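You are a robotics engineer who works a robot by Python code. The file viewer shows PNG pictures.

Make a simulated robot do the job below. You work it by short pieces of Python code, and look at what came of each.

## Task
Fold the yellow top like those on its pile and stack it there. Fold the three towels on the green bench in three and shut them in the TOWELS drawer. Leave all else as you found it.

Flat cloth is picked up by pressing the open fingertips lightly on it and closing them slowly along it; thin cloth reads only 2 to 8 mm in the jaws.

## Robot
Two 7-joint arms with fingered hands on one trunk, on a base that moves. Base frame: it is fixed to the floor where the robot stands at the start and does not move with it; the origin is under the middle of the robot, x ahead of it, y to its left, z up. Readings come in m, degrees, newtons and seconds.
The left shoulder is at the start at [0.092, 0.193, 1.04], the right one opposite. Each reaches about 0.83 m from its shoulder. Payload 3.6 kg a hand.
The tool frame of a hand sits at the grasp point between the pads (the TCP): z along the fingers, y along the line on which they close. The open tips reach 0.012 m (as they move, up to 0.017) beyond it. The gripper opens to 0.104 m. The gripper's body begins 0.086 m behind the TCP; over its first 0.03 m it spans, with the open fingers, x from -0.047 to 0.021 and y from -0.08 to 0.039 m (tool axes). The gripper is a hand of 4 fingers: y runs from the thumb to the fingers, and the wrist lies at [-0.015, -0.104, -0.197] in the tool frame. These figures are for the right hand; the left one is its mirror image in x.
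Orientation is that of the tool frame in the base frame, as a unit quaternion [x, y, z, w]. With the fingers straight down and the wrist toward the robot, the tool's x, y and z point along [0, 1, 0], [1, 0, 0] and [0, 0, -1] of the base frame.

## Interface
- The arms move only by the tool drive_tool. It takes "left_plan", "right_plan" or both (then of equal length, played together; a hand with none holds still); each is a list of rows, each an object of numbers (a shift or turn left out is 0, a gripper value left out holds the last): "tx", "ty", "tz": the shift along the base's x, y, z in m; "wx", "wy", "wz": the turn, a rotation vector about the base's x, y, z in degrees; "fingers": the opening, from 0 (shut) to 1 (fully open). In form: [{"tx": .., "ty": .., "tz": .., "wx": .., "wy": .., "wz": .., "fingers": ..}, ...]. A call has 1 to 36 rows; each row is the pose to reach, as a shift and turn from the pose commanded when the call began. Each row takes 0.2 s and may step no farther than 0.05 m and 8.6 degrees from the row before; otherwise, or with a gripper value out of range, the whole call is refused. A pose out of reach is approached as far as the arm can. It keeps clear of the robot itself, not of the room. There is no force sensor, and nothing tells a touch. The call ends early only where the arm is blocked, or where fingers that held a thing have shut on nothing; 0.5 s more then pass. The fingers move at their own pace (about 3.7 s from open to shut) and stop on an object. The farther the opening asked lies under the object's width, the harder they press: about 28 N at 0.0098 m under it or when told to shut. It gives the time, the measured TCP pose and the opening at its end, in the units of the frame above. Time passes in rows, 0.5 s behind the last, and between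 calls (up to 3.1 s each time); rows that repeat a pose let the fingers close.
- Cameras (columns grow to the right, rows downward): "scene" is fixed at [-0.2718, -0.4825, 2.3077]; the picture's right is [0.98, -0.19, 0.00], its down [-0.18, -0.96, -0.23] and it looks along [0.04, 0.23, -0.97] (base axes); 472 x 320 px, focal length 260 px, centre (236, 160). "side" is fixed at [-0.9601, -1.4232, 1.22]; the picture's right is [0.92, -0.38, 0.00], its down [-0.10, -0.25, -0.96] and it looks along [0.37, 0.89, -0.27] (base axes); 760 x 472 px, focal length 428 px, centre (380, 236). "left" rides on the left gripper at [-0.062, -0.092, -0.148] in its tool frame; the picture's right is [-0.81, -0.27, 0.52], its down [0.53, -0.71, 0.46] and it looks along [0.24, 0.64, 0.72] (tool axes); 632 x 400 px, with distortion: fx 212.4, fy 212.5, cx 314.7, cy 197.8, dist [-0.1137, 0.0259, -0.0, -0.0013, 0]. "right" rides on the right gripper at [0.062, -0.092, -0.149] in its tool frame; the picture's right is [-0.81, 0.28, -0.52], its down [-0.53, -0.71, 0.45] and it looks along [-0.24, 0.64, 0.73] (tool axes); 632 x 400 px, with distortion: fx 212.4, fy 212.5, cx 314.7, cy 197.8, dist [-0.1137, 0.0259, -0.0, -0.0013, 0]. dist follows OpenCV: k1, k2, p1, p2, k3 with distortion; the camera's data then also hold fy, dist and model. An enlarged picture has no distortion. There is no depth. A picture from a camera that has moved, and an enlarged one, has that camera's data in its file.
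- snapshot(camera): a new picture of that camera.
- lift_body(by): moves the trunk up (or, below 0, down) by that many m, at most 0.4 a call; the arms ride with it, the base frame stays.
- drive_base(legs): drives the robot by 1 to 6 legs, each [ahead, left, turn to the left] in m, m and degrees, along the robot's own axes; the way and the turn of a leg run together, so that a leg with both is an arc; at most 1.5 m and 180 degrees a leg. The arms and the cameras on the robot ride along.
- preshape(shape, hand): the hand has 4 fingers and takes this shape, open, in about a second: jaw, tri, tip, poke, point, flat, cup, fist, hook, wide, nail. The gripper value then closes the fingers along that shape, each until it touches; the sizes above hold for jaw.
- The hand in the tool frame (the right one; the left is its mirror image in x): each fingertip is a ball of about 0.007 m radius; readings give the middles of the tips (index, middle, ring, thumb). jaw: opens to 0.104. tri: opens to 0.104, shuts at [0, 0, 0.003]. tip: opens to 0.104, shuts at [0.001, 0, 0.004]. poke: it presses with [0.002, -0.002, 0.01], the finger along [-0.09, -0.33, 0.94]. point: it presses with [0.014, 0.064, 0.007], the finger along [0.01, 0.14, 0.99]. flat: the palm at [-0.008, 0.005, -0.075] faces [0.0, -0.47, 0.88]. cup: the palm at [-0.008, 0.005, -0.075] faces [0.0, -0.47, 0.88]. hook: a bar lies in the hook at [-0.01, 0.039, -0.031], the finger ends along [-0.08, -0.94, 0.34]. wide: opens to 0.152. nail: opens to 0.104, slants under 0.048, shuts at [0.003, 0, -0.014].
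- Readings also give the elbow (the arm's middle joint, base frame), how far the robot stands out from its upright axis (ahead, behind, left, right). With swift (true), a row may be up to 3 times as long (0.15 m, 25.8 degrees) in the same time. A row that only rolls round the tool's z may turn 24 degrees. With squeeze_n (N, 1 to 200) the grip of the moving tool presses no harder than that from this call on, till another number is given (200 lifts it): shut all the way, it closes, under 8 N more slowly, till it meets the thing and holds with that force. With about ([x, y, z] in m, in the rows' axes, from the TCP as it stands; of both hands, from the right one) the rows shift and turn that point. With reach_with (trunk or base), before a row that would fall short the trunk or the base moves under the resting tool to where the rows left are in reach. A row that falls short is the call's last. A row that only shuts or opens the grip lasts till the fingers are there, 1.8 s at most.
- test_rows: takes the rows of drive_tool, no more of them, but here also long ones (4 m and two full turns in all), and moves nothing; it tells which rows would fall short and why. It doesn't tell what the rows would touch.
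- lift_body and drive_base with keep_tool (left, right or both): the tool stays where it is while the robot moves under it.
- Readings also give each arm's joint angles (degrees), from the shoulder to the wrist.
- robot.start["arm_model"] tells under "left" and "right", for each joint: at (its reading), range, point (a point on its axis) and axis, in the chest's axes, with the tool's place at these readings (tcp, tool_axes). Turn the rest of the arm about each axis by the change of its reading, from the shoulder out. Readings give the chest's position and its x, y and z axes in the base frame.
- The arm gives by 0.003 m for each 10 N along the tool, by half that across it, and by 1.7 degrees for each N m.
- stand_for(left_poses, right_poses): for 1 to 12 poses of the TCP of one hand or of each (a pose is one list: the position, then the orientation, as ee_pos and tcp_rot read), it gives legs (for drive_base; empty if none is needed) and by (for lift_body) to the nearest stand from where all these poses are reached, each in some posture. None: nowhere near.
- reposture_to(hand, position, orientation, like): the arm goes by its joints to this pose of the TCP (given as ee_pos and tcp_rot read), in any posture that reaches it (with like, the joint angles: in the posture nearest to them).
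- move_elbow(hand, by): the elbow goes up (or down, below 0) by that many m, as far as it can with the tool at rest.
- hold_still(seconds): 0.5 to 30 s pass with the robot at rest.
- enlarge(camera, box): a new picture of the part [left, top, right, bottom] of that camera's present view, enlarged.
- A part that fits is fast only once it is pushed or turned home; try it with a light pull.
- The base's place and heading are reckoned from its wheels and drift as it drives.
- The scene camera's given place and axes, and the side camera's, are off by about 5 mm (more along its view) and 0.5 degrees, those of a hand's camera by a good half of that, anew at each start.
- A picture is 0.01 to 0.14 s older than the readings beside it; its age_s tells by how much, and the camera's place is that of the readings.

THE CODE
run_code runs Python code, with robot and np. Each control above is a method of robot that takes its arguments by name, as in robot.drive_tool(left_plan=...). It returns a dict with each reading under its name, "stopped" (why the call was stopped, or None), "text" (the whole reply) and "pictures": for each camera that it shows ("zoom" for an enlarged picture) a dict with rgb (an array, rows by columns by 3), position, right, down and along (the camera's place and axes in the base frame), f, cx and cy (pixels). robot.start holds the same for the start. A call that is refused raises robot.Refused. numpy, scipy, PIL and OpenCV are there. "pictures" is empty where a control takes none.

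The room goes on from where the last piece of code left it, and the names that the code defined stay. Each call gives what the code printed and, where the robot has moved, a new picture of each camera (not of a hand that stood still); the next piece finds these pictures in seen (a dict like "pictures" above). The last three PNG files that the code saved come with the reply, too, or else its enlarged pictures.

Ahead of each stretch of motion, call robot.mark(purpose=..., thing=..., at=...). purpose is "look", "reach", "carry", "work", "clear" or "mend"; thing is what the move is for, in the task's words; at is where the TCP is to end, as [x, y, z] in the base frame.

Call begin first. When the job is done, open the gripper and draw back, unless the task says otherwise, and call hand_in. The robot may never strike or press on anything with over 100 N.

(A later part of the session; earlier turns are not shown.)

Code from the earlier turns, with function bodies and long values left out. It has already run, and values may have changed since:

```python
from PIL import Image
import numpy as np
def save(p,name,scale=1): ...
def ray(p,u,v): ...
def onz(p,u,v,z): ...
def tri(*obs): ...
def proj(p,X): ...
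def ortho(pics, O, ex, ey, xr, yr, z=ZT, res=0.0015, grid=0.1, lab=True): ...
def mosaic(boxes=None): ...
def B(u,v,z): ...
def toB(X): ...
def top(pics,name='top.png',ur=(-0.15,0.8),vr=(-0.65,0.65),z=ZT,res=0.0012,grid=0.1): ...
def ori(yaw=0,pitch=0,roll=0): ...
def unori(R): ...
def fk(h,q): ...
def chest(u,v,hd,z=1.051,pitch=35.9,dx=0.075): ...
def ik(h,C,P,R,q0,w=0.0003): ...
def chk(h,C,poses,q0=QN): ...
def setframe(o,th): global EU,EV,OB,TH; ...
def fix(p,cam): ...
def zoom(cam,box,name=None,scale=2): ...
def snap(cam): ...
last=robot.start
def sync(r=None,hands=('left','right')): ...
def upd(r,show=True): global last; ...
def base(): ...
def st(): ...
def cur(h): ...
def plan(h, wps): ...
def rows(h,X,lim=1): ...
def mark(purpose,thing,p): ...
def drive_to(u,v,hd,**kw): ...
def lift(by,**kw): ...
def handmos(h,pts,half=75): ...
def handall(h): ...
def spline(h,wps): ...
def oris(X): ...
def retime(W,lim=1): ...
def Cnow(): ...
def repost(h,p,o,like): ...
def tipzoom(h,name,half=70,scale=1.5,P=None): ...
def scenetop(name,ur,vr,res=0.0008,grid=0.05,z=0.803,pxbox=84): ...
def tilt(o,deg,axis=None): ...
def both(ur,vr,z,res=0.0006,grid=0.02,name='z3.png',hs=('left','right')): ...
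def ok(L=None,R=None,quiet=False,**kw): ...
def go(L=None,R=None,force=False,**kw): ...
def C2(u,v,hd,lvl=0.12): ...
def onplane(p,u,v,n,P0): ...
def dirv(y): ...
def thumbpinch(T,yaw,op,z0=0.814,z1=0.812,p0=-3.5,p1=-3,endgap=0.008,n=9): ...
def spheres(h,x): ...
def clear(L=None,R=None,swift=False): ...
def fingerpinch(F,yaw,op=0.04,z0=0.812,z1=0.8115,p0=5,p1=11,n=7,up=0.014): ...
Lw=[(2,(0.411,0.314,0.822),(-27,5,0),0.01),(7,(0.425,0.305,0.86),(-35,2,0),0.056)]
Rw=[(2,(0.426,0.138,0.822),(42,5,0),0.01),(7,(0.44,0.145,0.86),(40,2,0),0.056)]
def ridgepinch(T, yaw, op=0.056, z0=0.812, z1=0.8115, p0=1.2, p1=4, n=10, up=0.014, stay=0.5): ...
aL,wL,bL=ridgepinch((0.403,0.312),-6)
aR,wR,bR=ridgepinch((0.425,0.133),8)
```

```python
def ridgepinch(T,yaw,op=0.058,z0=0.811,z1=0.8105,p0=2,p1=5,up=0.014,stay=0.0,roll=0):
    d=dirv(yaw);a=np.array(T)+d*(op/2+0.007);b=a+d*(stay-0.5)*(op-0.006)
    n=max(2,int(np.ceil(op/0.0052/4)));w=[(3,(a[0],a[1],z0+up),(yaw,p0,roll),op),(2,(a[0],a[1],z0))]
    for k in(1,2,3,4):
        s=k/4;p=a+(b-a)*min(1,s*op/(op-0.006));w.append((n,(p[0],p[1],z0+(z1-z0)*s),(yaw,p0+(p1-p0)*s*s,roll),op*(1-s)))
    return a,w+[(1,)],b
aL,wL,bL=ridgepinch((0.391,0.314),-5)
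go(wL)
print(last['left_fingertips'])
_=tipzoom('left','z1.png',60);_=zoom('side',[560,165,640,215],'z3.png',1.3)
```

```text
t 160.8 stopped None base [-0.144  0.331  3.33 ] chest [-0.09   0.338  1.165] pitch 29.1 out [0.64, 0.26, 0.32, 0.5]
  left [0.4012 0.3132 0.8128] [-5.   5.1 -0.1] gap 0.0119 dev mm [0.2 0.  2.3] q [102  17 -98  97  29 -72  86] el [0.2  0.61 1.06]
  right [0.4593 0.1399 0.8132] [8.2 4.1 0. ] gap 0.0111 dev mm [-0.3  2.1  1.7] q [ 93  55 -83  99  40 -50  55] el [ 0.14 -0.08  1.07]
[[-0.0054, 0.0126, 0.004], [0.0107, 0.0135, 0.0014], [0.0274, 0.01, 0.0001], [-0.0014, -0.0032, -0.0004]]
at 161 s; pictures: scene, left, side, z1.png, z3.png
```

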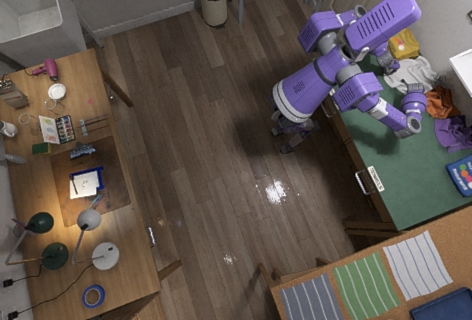

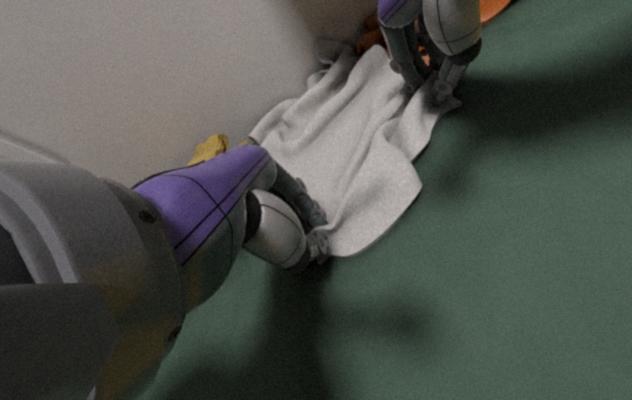

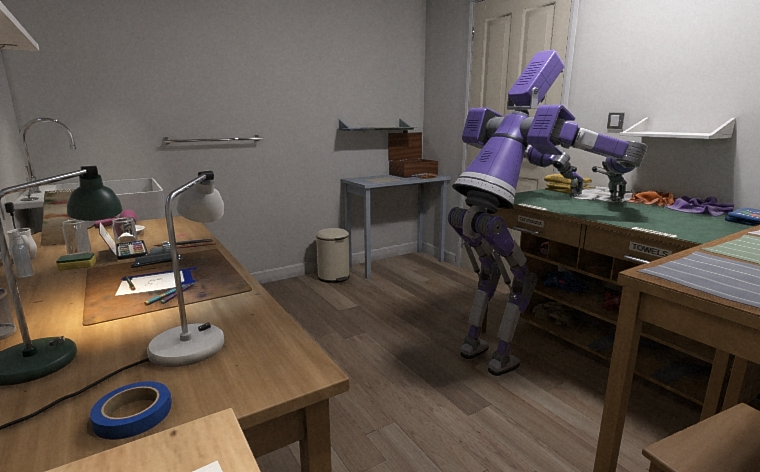

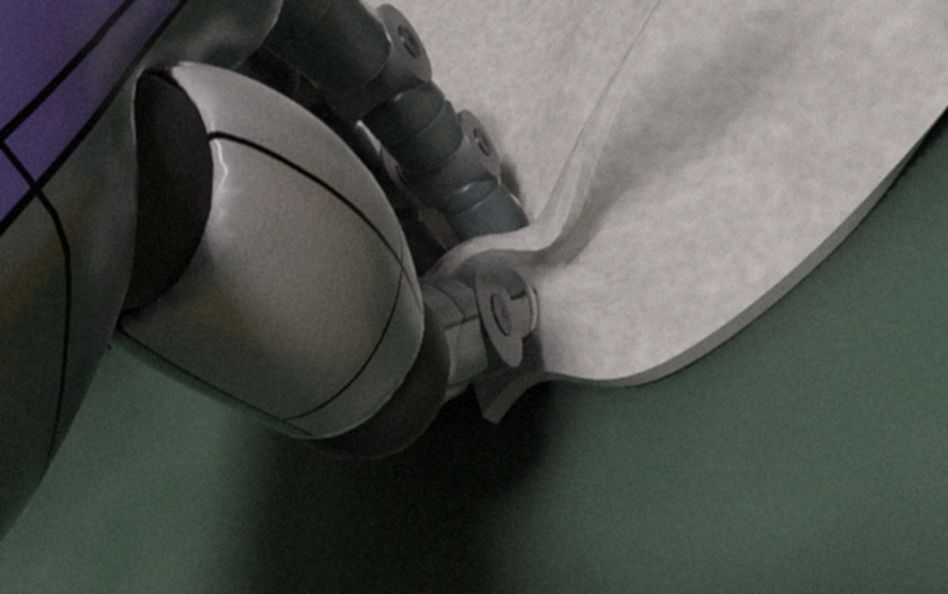

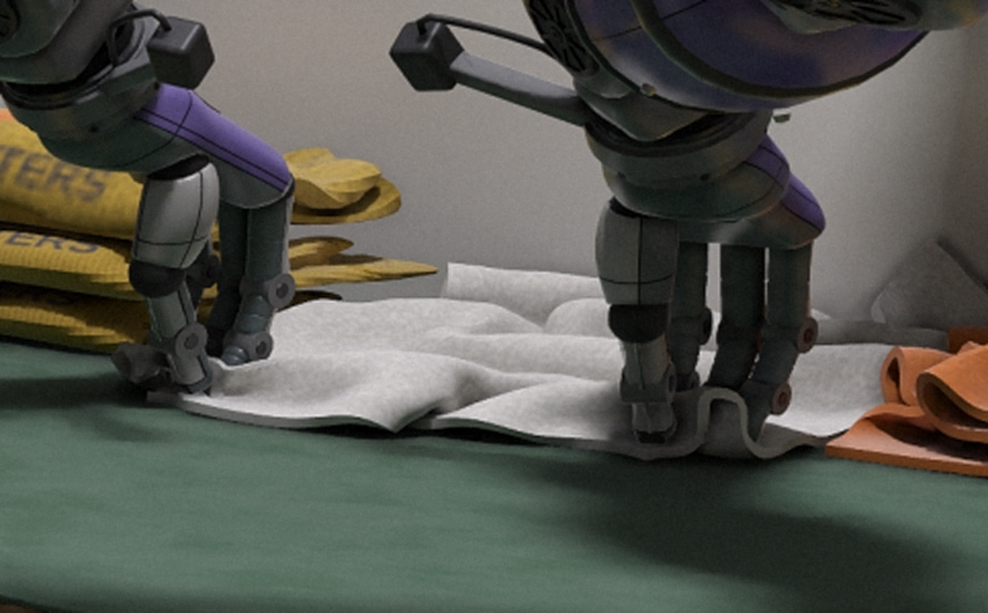

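```python
mark('work','white towel',(0.36,0.36,1.19))
Lw=[(3,(0.385,0.315,0.86),(-8,5,0)),(5,(0.345,0.325,0.98),(-14,10,0)),(6,(0.36,0.345,1.17),(-18,22,5))]
Rw=[(3,(0.42,0.125,0.86),(10,5,0)),(5,(0.35,0.125,0.98),(14,10,0)),(6,(0.36,0.143,1.17),(18,22,-5))]
clear(Lw,Rw)
go(Lw,Rw)
print(last['left_fingertips'],last['right_fingertips'])
sz=zoom('side',[540,105,680,215],'z3.png',1.5)
a=tipzoom('left',None,130,P=(0.36,0.24,1.03));b=tipzoom('right',None,130,P=(0.36,0.24,1.03));Image.fromarray(np.hstack([a['rgb'],b['rgb']])).save('z1.png')
```

```text
clearance {'hands': (0.045, 0)}
t 164.1 stopped None base [-0.144  0.331  3.33 ] chest [-0.09   0.338  1.165] pitch 29.1 out [0.55, 0.26, 0.39, 0.55]
  left [0.3593 0.3447 1.1701] [-18.   21.7   5.1] gap 0.0089 dev mm [-0.7 -0.3  0.1] q [136  29 -75 120  57 -87  68] el [0.18 0.68 1.24]
  right [0.3598 0.1443 1.1702] [17.8 21.8 -4.8] gap 0.0111 dev mm [-0.2  1.3  0.2] q [125  72 -61 130  70 -76  44] el [ 0.08 -0.13  1.18]
[[-0.0059, 0.0136, 0.0041], [0.0107, 0.0115, 0.0034], [0.0283, 0.0083, -0.0007], [-0.0024, -0.0021, -0.0004]] [[0.0038, 0.0152, 0.0043], [-0.0113, 0.0125, 0.0031], [-0.0274, 0.0085, -0.0001], [0.001, -0.0018, -0.0017]]
at 167 s; pictures: scene, right, left, side, z3.png, z1.png
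```

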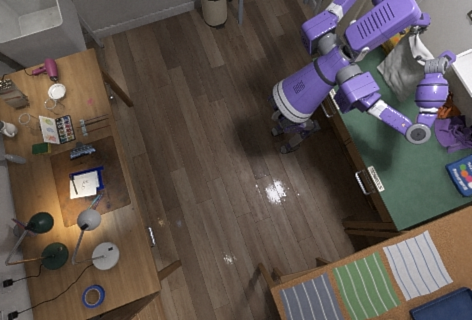

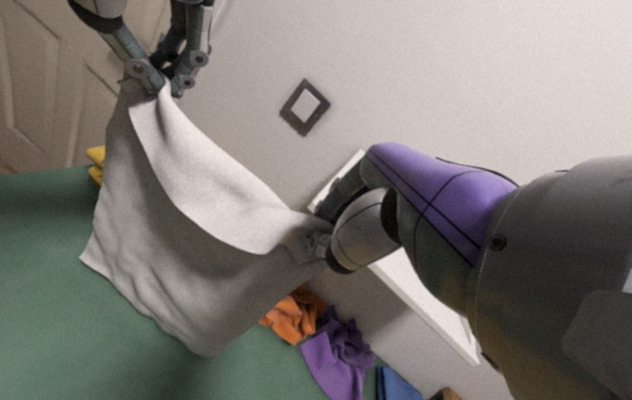

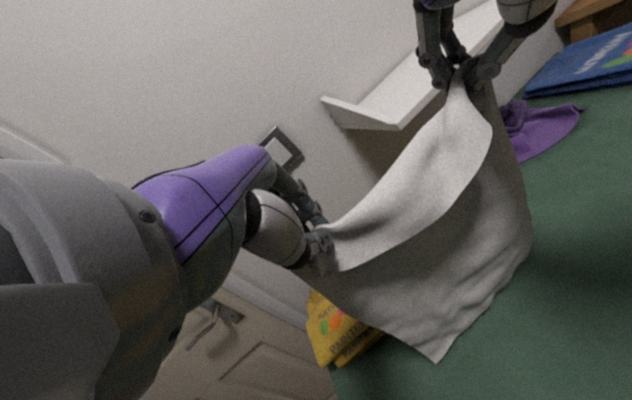

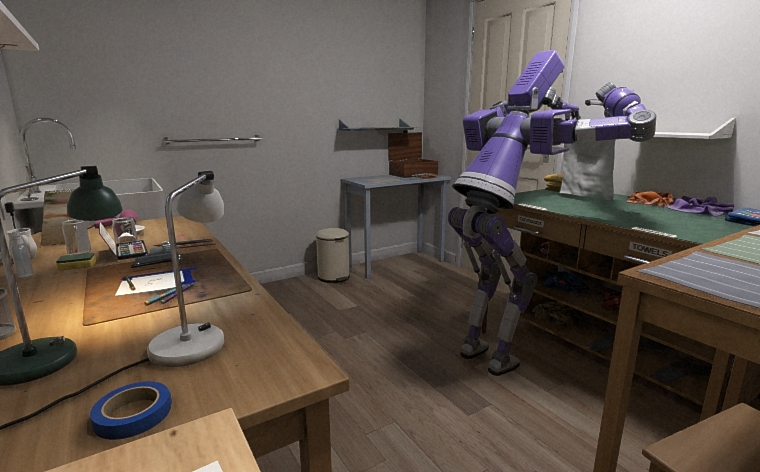

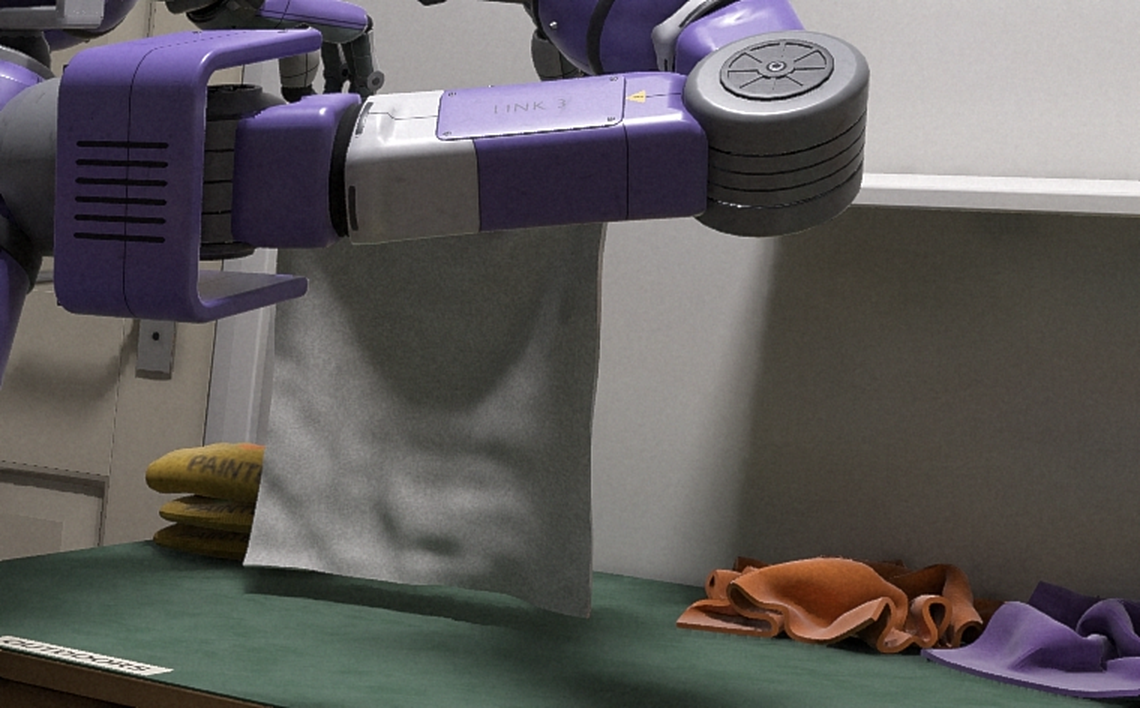

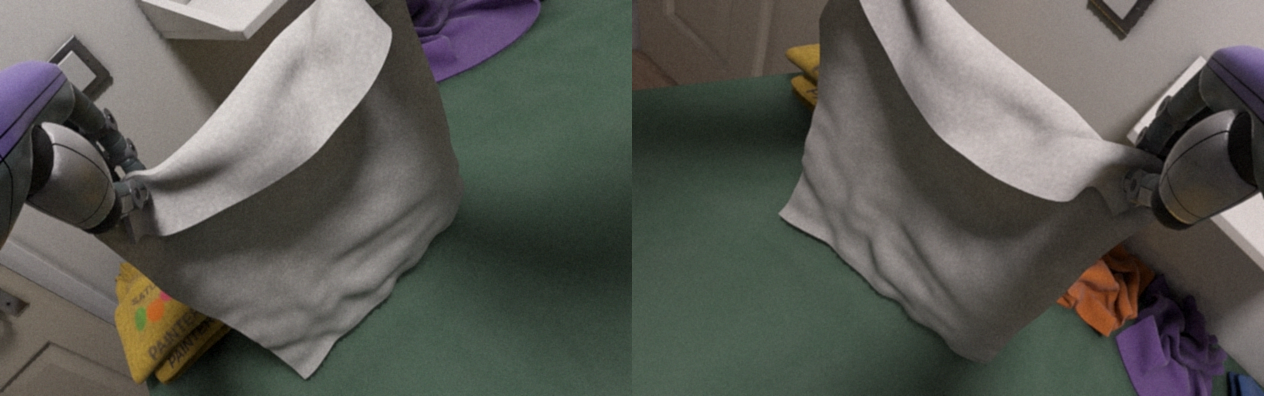

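```python
X1,e1=tri((sz,244/1.5,565/1.5),(a,307,379),(b,147,214));X2,e2=tri((sz,590/1.5,617/1.5),(b,358,362))
print(toB(X1),e1,toB(X2),e2,np.linalg.norm(X1-X2))
Lw=[(3,(0.385,0.41,1.15),(-18,22,5)),(6,(0.30,0.435,1.03),(-18,16,4)),(4,(0.275,0.435,0.96),(-16,10,2))]
Rw=[(3,(0.385,0.20,1.15),(18,22,-5)),(6,(0.30,0.22,1.03),(18,16,-4)),(4,(0.275,0.22,0.96),(16,10,-2))]
ok(Lw,Rw)
```

```text
[0.3584 0.3787 0.8199] [0.0071, 0.0054, 0.0023] [0.382  0.096  0.8228] [0.0078, 0.0078] 0.2836537734182577
13 rows: left hand would fall short: row 10, 11, 12, 13 (row 10: joint 4 at its end (1 is at the shoulder); short by 0.011 m and 1.0 degrees; the last pose is in reach with the trunk moved by 0.05 m; with reach_with the robot looks for a place from which the rows are in reach)
right hand would fall short: row 8, 9, 10, 11, 12, 13 (row 8: joint 4 at its end (1 is at the shoulder); short by 0.02 m and 1.0 degrees; the last pose is in reach with the trunk moved by 0.1 m; with reach_with the robot looks for a place from which the rows are in reach)
at 168 s; pictures: scene, side
```

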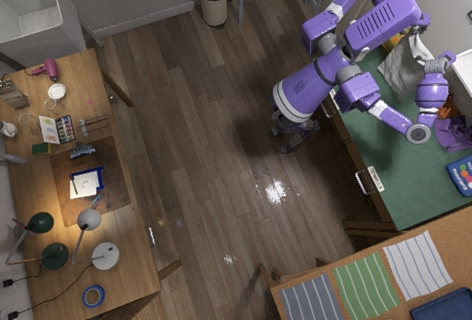

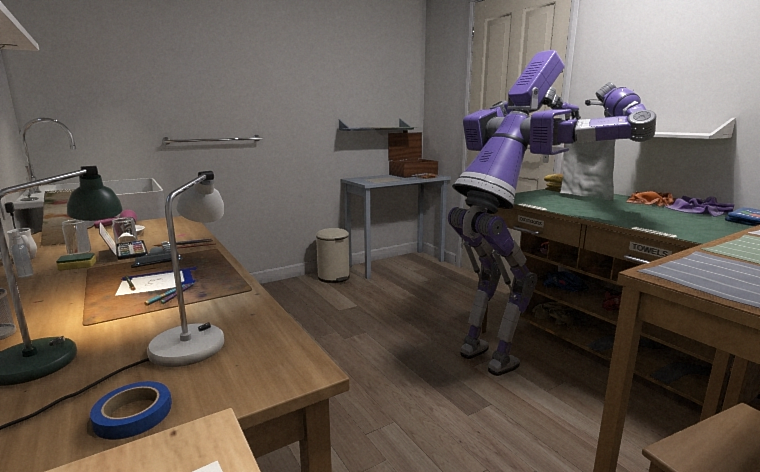

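```python
mark('work','white towel',(0.11,0.50,0.86))
drive_to(-0.305,0.385,0,keep_tool='both')
V=0.39;hs=0.108
def pair(ws,V,hs,yaw=18):
    L=[];R=[]
    for w in ws:
        n,u,z,t=w[:4];f=w[4] if len(w)>4 else None
        L.append((n,(u,V+hs,z),tilt((-yaw,0,0),t),f));R.append((n,(u,V-hs,z),tilt((yaw,0,0),t),f))
    return L,R
Lw,Rw=pair([(7,0.415,1.17,25),(2,0.41,1.15,24),(4,0.345,1.07,18),(5,0.235,0.97,10),(5,0.115,0.865,0)],V,hs)
clear(Lw,Rw);print(ok(Lw,Rw))
```

```text
t 171.9 stopped None base [-0.306  0.39  -0.17 ] chest [-0.252  0.389  1.167] pitch 29.0 out [0.71, 0.26, 0.32, 0.5]
  left [0.359  0.3445 1.1692] [-17.7  22.2   4.9] gap 0.0067 dev mm [0. 0. 0.] q [131  16 -78  81  51 -70  51] el [0.06 0.64 1.23]
  right [0.3589 0.1435 1.1696] [17.9 22.1 -5.4] gap 0.0111 dev mm [0. 0. 0.] q [122  53 -64  89  68 -63  18] el [-0.03 -0.04  1.18]
clearance {}
23 rows: every row is in reach
True
at 172 s; pictures: scene, side
```

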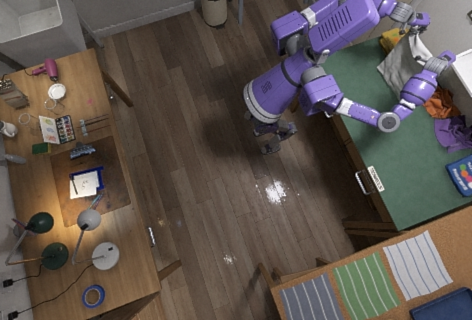

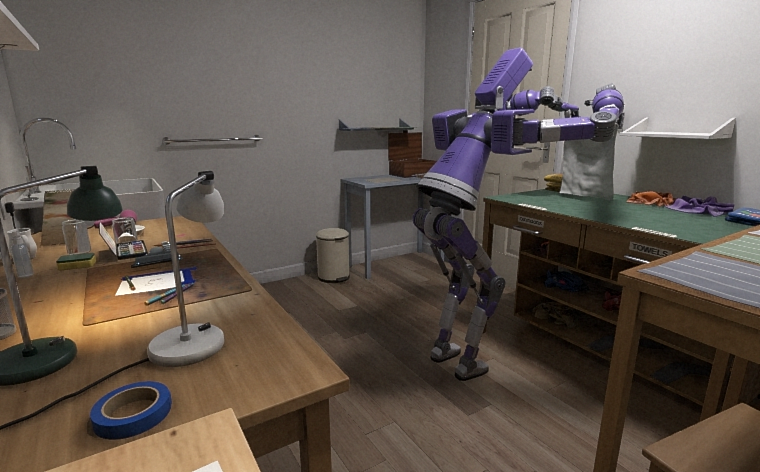

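```python
Lw,Rw=pair([(7,0.42,1.168,25),(3,0.375,1.13,22),(4,0.30,1.06,16),(5,0.195,0.965,8),(5,0.10,0.87,0)],V,hs)
go(Lw,Rw)
P=both((0.0,0.5),(0.18,0.62),0.804,name='z1.png',res=0.0007)
_=zoom('side',[490,160,610,235],'z3.png',1.3)
```

```text
t 177.7 stopped None base [-0.306  0.39  -0.17 ] chest [-0.252  0.389  1.166] pitch 29.0 out [0.46, 0.26, 0.5, 0.5]
  left [0.1002 0.497  0.8705] [-18.1   0.3  -0.3] gap 0.0065 dev mm [ 0.2 -1.   0.5] q [100  57 -92 140  35 -73  73] el [-0.05  0.83  1.09]
  right [0.1005 0.2837 0.8709] [18.3  0.4  0.1] gap 0.0105 dev mm [0.5 1.7 0.9] q [ 93  56 -83 140  34 -76  69] el [-0.06 -0.05  1.07]
at 178 s; pictures: scene, right, left, side, z1.png, z3.png
```

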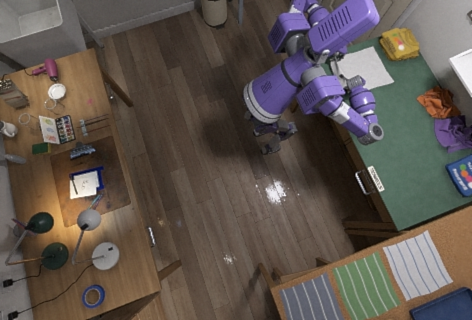

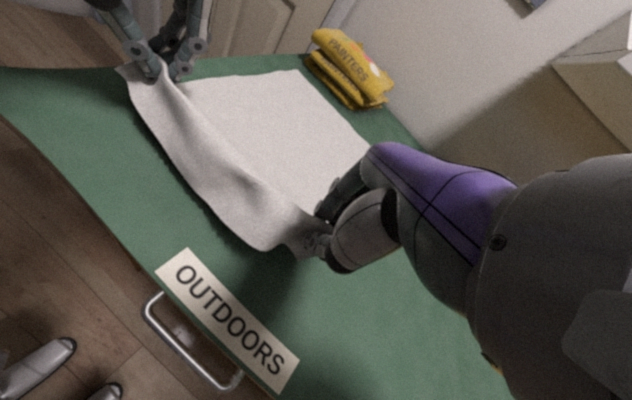

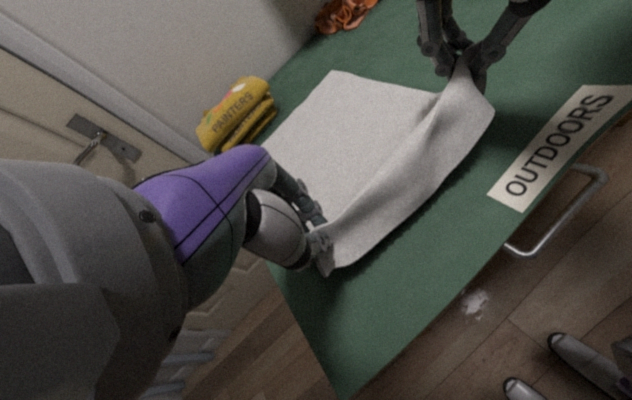

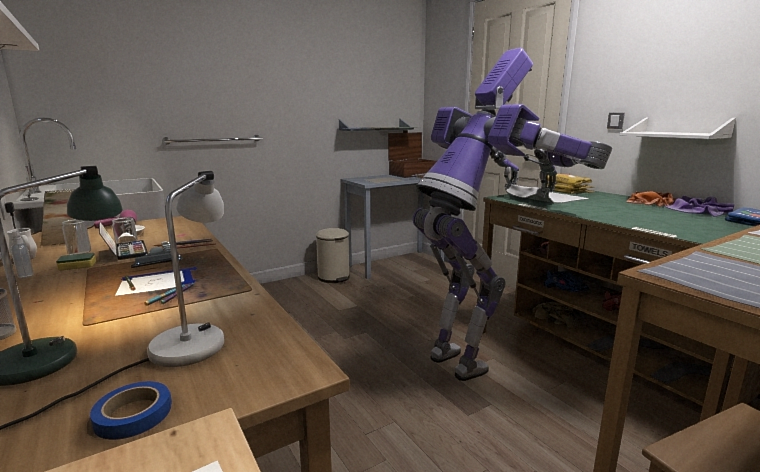

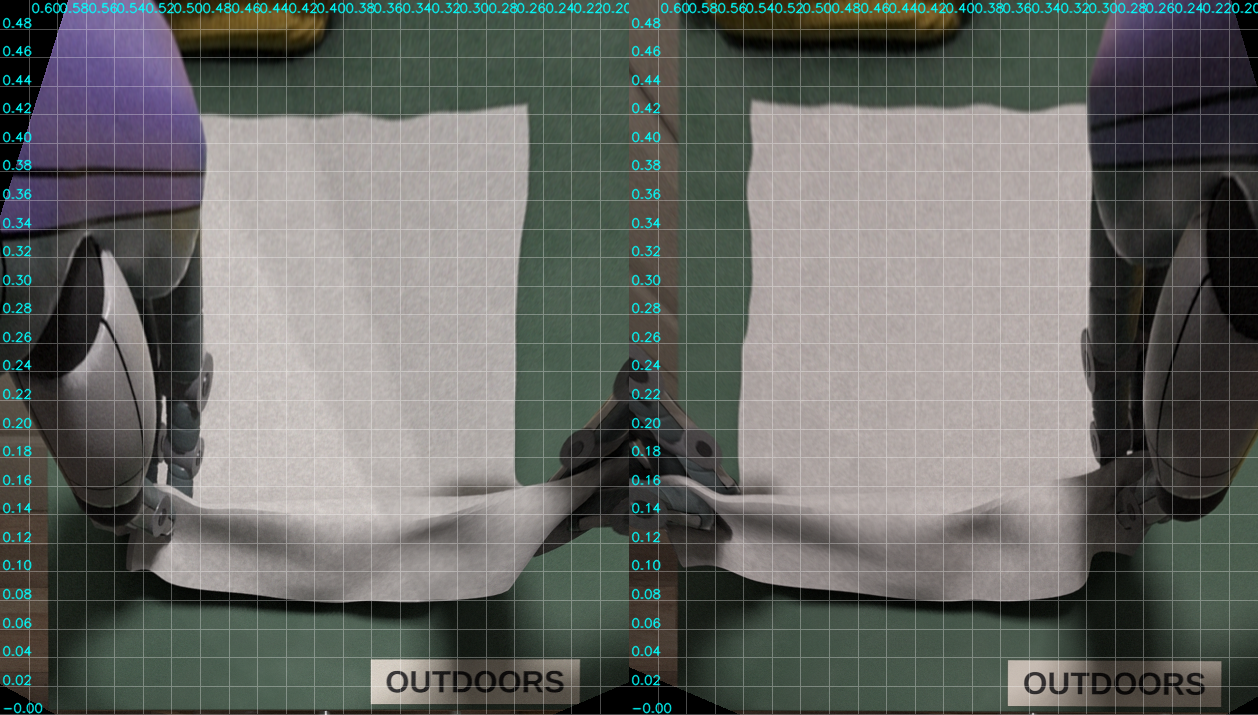

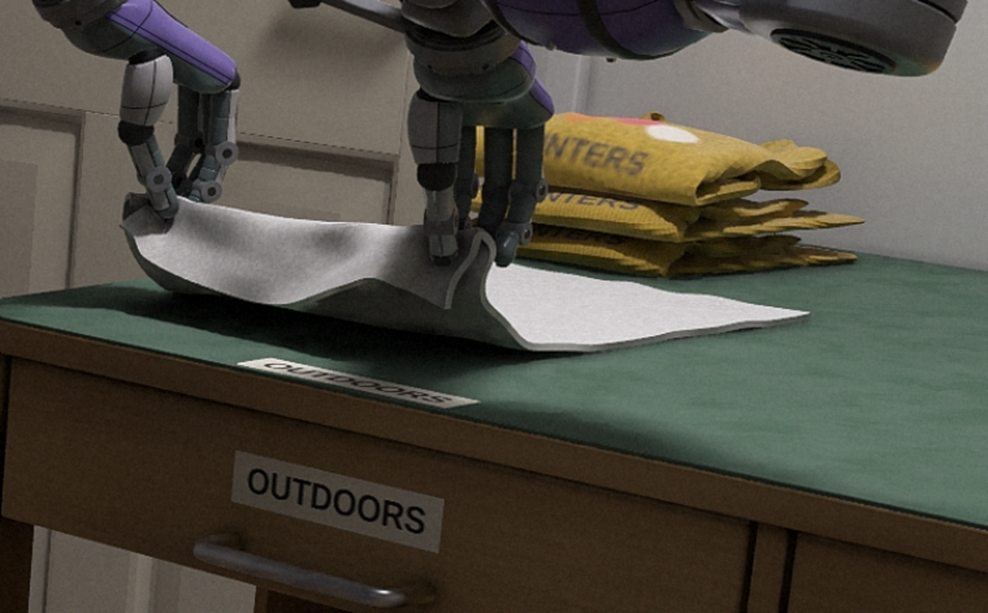

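```python
for z,p,dx,bu in((1.165,29.1,0.055,-0.306),(1.255,23.5,0.04,-0.306),(1.255,23.5,0.04,-0.28),(1.29,21,0.035,-0.27)):
    C=chest(bu,0.39,0,z,p,dx);print(z,bu)
    chk('left',C,[(0.045,0.498,0.814,-18,2),(0.42,0.505,0.814,-10,-2),(0.42,0.505,0.814,-10,8),(0.17,0.505,0.83,-14,40,10),(0.04,0.505,0.84,-20,40,14),(0.0,0.505,0.87,-20,30,10)],last['left_joint angles'])
```

```text
1.165 -0.306
left (0.045, 0.498, 0.814, -18, 2) err 0.009 7.0 [ 90  58 -95 141  26 -70  74] elbow [-0.07  0.83  1.06]
left (0.42, 0.505, 0.814, -10, -2) err 0.000 0.1 [100  16 -77  44  59 -49  23] elbow [0.06 0.64 1.06]
left (0.42, 0.505, 0.814, -10, 8) err 0.000 0.0 [ 96  23 -76  58  44 -43  36] elbow [0.04 0.68 1.04]
left (0.17, 0.505, 0.83, -14, 40, 10) err 0.000 0.1 [ 58  51 -78 128 -41 -69  84] elbow [-0.12  0.81  0.97]
left (0.04, 0.505, 0.84, -20, 40, 14) err 0.002 2.5 [ 43  57 -89 141 -66 -79  83] elbow [-0.19  0.83  0.96]
left (0.0, 0.505, 0.87, -20, 30, 10) err 0.016 19.6 [ 34  57 -91 141 -83 -81  86] elbow [-0.22  0.83  0.96]
1.255 -0.306
left (0.045, 0.498, 0.814, -18, 2) err 0.000 0.0 [  75   53 -104  130    0  -64   84] elbow [-0.09  0.82  1.11]
left (0.42, 0.505, 0.814, -10, -2) err 0.006 4.8 [ 88   1 -64  12  57 -30   3] elbow [0.04 0.56 1.12]
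left (0.42, 0.505, 0.814, -10, 8) err 0.000 0.0 [ 84   7 -65  25  49 -27  13] elbow [0.03 0.59 1.1 ]
left (0.17, 0.505, 0.83, -14, 40, 10) err 0.000 0.1 [ 12  22 -29 109 -54 -29  63] elbow [-0.28  0.69  0.95]
left (0.04, 0.505, 0.84, -20, 40, 14) err 0.000 0.0 [-10  29 -30 123 -78 -31  78] elbow [-0.38  0.72  1.  ]
left (0.0, 0.505, 0.87, -20, 30, 10) err 0.000 0.0 [-10  41 -36 138 -53 -44  59] elbow [-0.36  0.77  1.03]
1.255 -0.28
left (0.045, 0.498, 0.814, -18, 2) err 0.000 0.0 [  72   54 -106  133   -4  -67   86] elbow [-0.07  0.82  1.11]
left (0.42, 0.505, 0.814, -10, -2) err 0.000 0.2 [ 86   8 -71  28  55 -38  14] elbow [0.06 0.6  1.11]
left (0.42, 0.505, 0.814, -10, 8) err 0.000 0.0 [ 79  17 -68  46  37 -33  31] elbow [0.04 0.65 1.08]
left (0.17, 0.505, 0.83, -14, 40, 10) err 0.000 0.1 [ 39  45 -73 112 -56 -60  93] elbow [-0.15  0.78  1.02]
left (0.04, 0.505, 0.84, -20, 40, 14) err 0.000 0.0 [ 26  52 -81 124 -73 -71  92] elbow [-0.21  0.81  1.03]
left (0.0, 0.505, 0.87, -20, 30, 10) err 0.000 0.0 [ 25  58 -83 140 -61 -72  82] elbow [-0.21  0.83  1.06]
1.29 -0.27
left (0.045, 0.498, 0.814, -18, 2) err 0.000 0.0 [  67   52 -108  127   -9  -64   89] elbow [-0.07  0.81  1.13]
left (0.42, 0.505, 0.814, -10, -2) err 0.002 1.2 [ 81   2 -63  14  55 -31   4] elbow [0.06 0.57 1.14]
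left (0.42, 0.505, 0.814, -10, 8) err 0.000 0.1 [ 73  12 -61  37  34 -29  24] elbow [0.04 0.62 1.1 ]
left (0.17, 0.505, 0.83, -14, 40, 10) err 0.000 0.1 [ 31  41 -68 105 -63 -56  97] elbow [-0.16  0.77  1.03]
left (0.04, 0.505, 0.84, -20, 40, 14) err 0.000 0.0 [ 18  48 -76 116 -78 -66  97] elbow [-0.22  0.8   1.05]
left (0.0, 0.505, 0.87, -20, 30, 10) err 0.000 0.0 [ 16  55 -78 132 -65 -67  86] elbow [-0.23  0.82  1.08]
at 178 s; pictures: none, as the robot has not moved
```

```python
lift(0.09,keep_tool='both')
Lw,Rw=pair([(4,0.066,0.825,2),(1,0.062,0.8155,2),(10,0.036,0.8145,2,0.054),(3,0.04,0.86,2,0.056),(8,0.30,0.91,2,0.056)],V,hs,16)
print(ok(Lw,Rw))
mark('clear','white towel',(0.30,V+hs,0.91))
go(Lw,Rw)
P=both((-0.03,0.5),(0.18,0.62),0.804,name='z1.png',res=0.0007)
_=zoom('side',[490,160,610,235],'z3.png',1.3)
```

```text
t 180.2 stopped None base [-0.306  0.39  -0.17 ] chest [-0.282  0.389  1.262] pitch 18.8 out [0.46, 0.26, 0.49, 0.48]
  left [0.0999 0.4974 0.8694] [-18.2   0.1  -0.2] gap 0.0065 dev mm [0. 0. 0.] q [  83   52 -101  125   21  -60   76] el [-0.07  0.81  1.16]
  right [0.1001 0.2843 0.8697] [18.5  0.1  0.2] gap 0.0105 dev mm [0. 0. 0.] q [ 77  52 -93 125  21 -62  71] el [-0.08 -0.03  1.14]
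27 rows: every row is in reach
True
t 187.2 stopped None base [-0.306  0.39  -0.17 ] chest [-0.282  0.389  1.262] pitch 18.8 out [0.68, 0.26, 0.42, 0.42]
  left [0.3008 0.499  0.9099] [-15.8   1.7   0.7] gap 0.0554 dev mm [ 0.8  1.  -0.1] q [ 95  35 -96  83  49 -46  50] el [0.   0.74 1.19]
  right [0.2996 0.2803 0.9107] [15.7  1.8 -0.5] gap 0.0543 dev mm [-0.4 -1.7  0.7] q [ 89  35 -88  84  47 -49  47] el [-0.01  0.04  1.17]
at 187 s; pictures: scene, right, left, side, z1.png, z3.png
```

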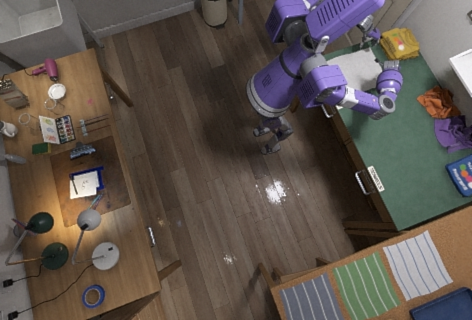

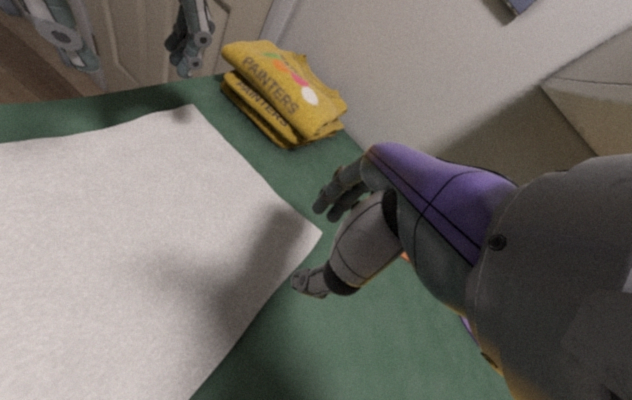

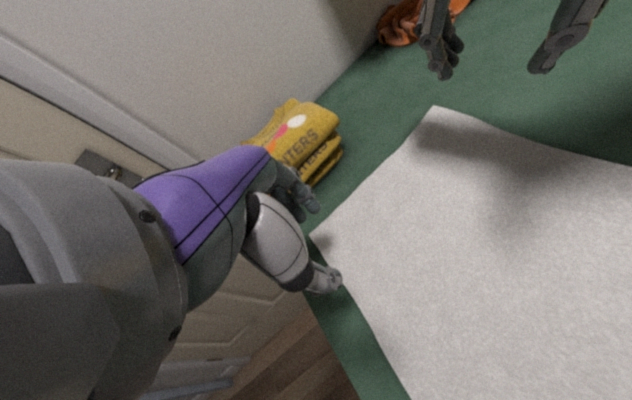

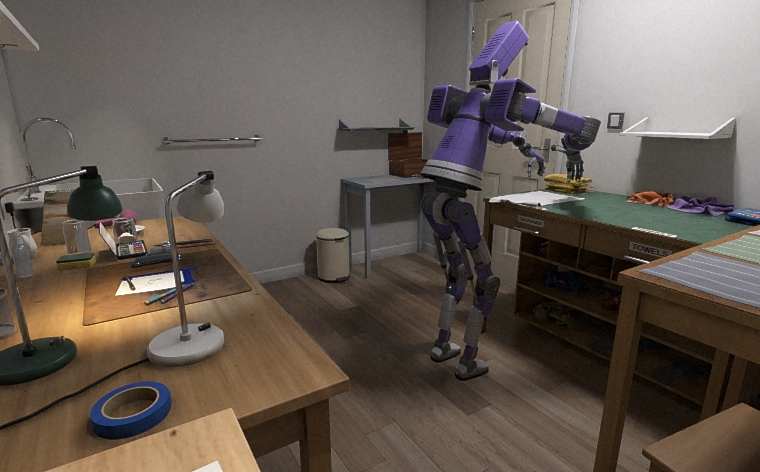

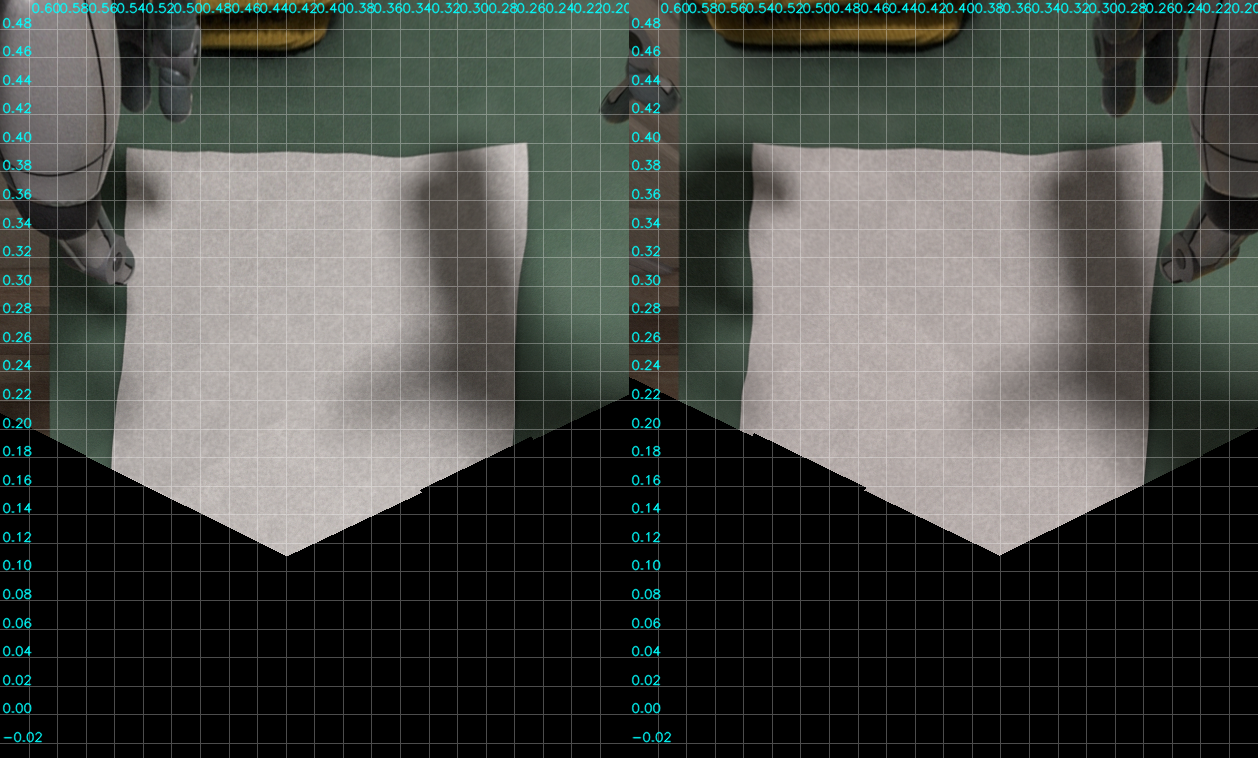

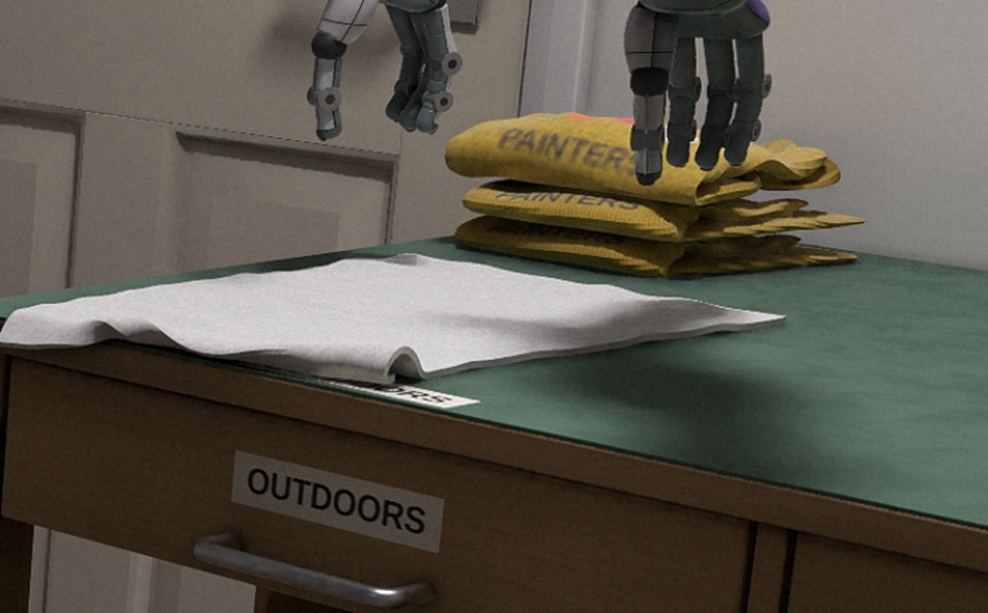

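```python
sz=zoom('side',[484,185,564,215],'z3.png',1.6)
_=scenetop('z2.png',(-0.06,0.44),(0.2,0.62),z=0.804,res=0.0006,grid=0.02)
```

```text
at 187 s; pictures: z3.png, z2.png
```

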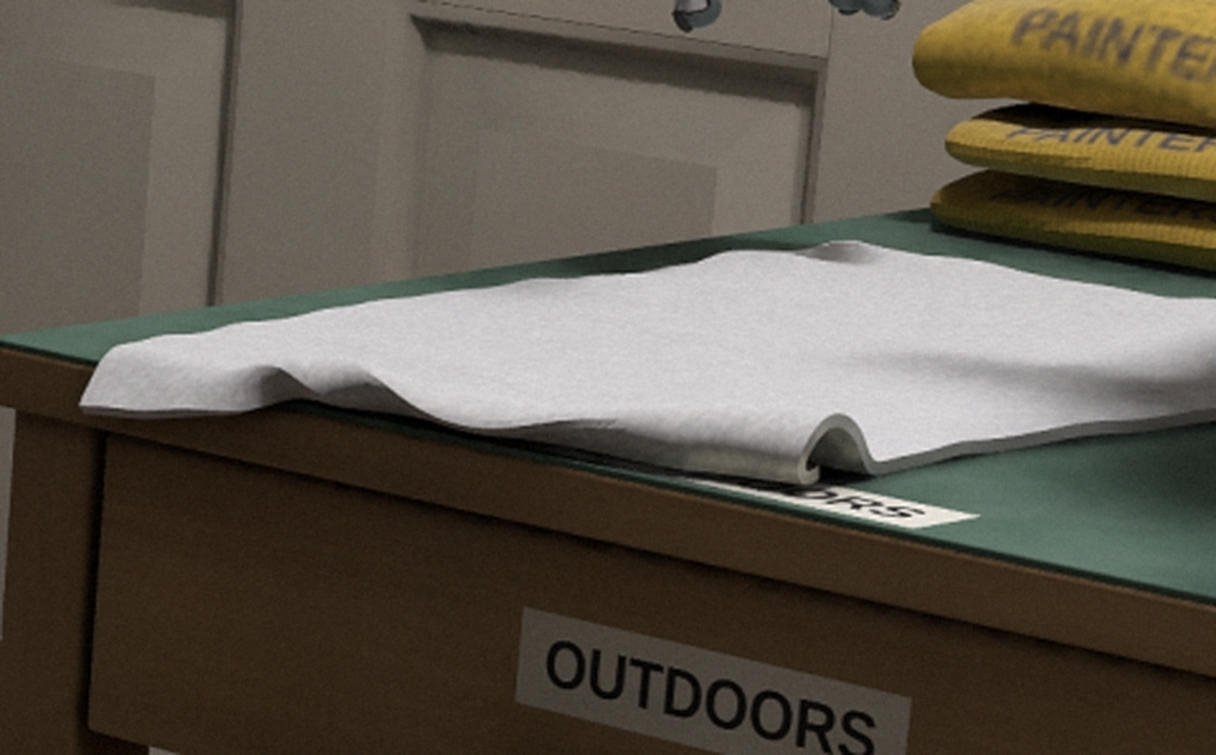

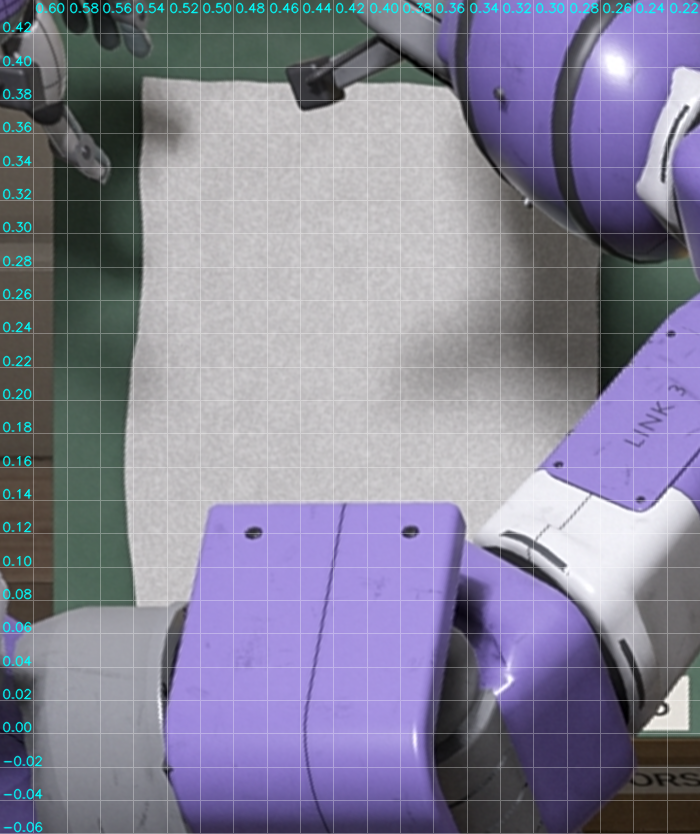

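```python
def scoop(T,yaw,op=0.052,z0=0.8102,z1=0.810,p0=-1.7,p1=-3,up=0.014):
    return ridgepinch(T,yaw,op,z0,z1,p0,p1,up)
aL,wL,bL=scoop((0.344,0.508),-6);aR,wR,bR=scoop((0.345,0.277),6)
Lw=[(3,(aL[0]-0.015,aL[1],0.865),(-8,0,0),0.052)]+wL;Rw=[(3,(aR[0]-0.015,aR[1],0.865),(8,0,0),0.052)]+wR
mark('reach','white towel',(bL[0],bL[1],0.811))
if not ok(Lw,Rw): drive_to(-0.275,0.39,0)
go(Lw,Rw)
print(last['left_fingertips'],last['right_fingertips'])
_=tipzoom('left','z1.png',40,P=(bR[0],bR[1],0.82));_=tipzoom('right','z2.png',40,P=(bL[0],bL[1],0.82));_=zoom('side',[520,165,600,215],'z3.png',1.3)
```

```text
21 rows: every row is in reach
t 191.9 stopped None base [-0.306  0.39  -0.17 ] chest [-0.283  0.389  1.262] pitch 18.7 out [0.72, 0.26, 0.31, 0.3]
  left [0.355  0.5076 0.8119] [-6.  -2.8  0. ] gap 0.0103 dev mm [1.1 0.6 1.9] q [ 86  15 -96  42  61 -36  38] el [0.02 0.64 1.13]
  right [0.3556 0.2774 0.8131] [ 5.7 -2.8  0. ] gap 0.0089 dev mm [ 0.7 -0.6  3.1] q [ 84  14 -88  41  56 -39  36] el [0.02 0.15 1.12]
[[-0.0052, 0.0131, 0.003], [0.011, 0.0117, 0.004], [0.0272, 0.0069, 0.0016], [-0.001, -0.0042, -0.0004]] [[0.0045, 0.0121, 0.0038], [-0.0113, 0.011, 0.0029], [-0.028, 0.0062, -0.0002], [0.002, -0.0049, 0.0004]]
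at 192 s; pictures: scene, right, left, side, z1.png, z2.png, z3.png
```

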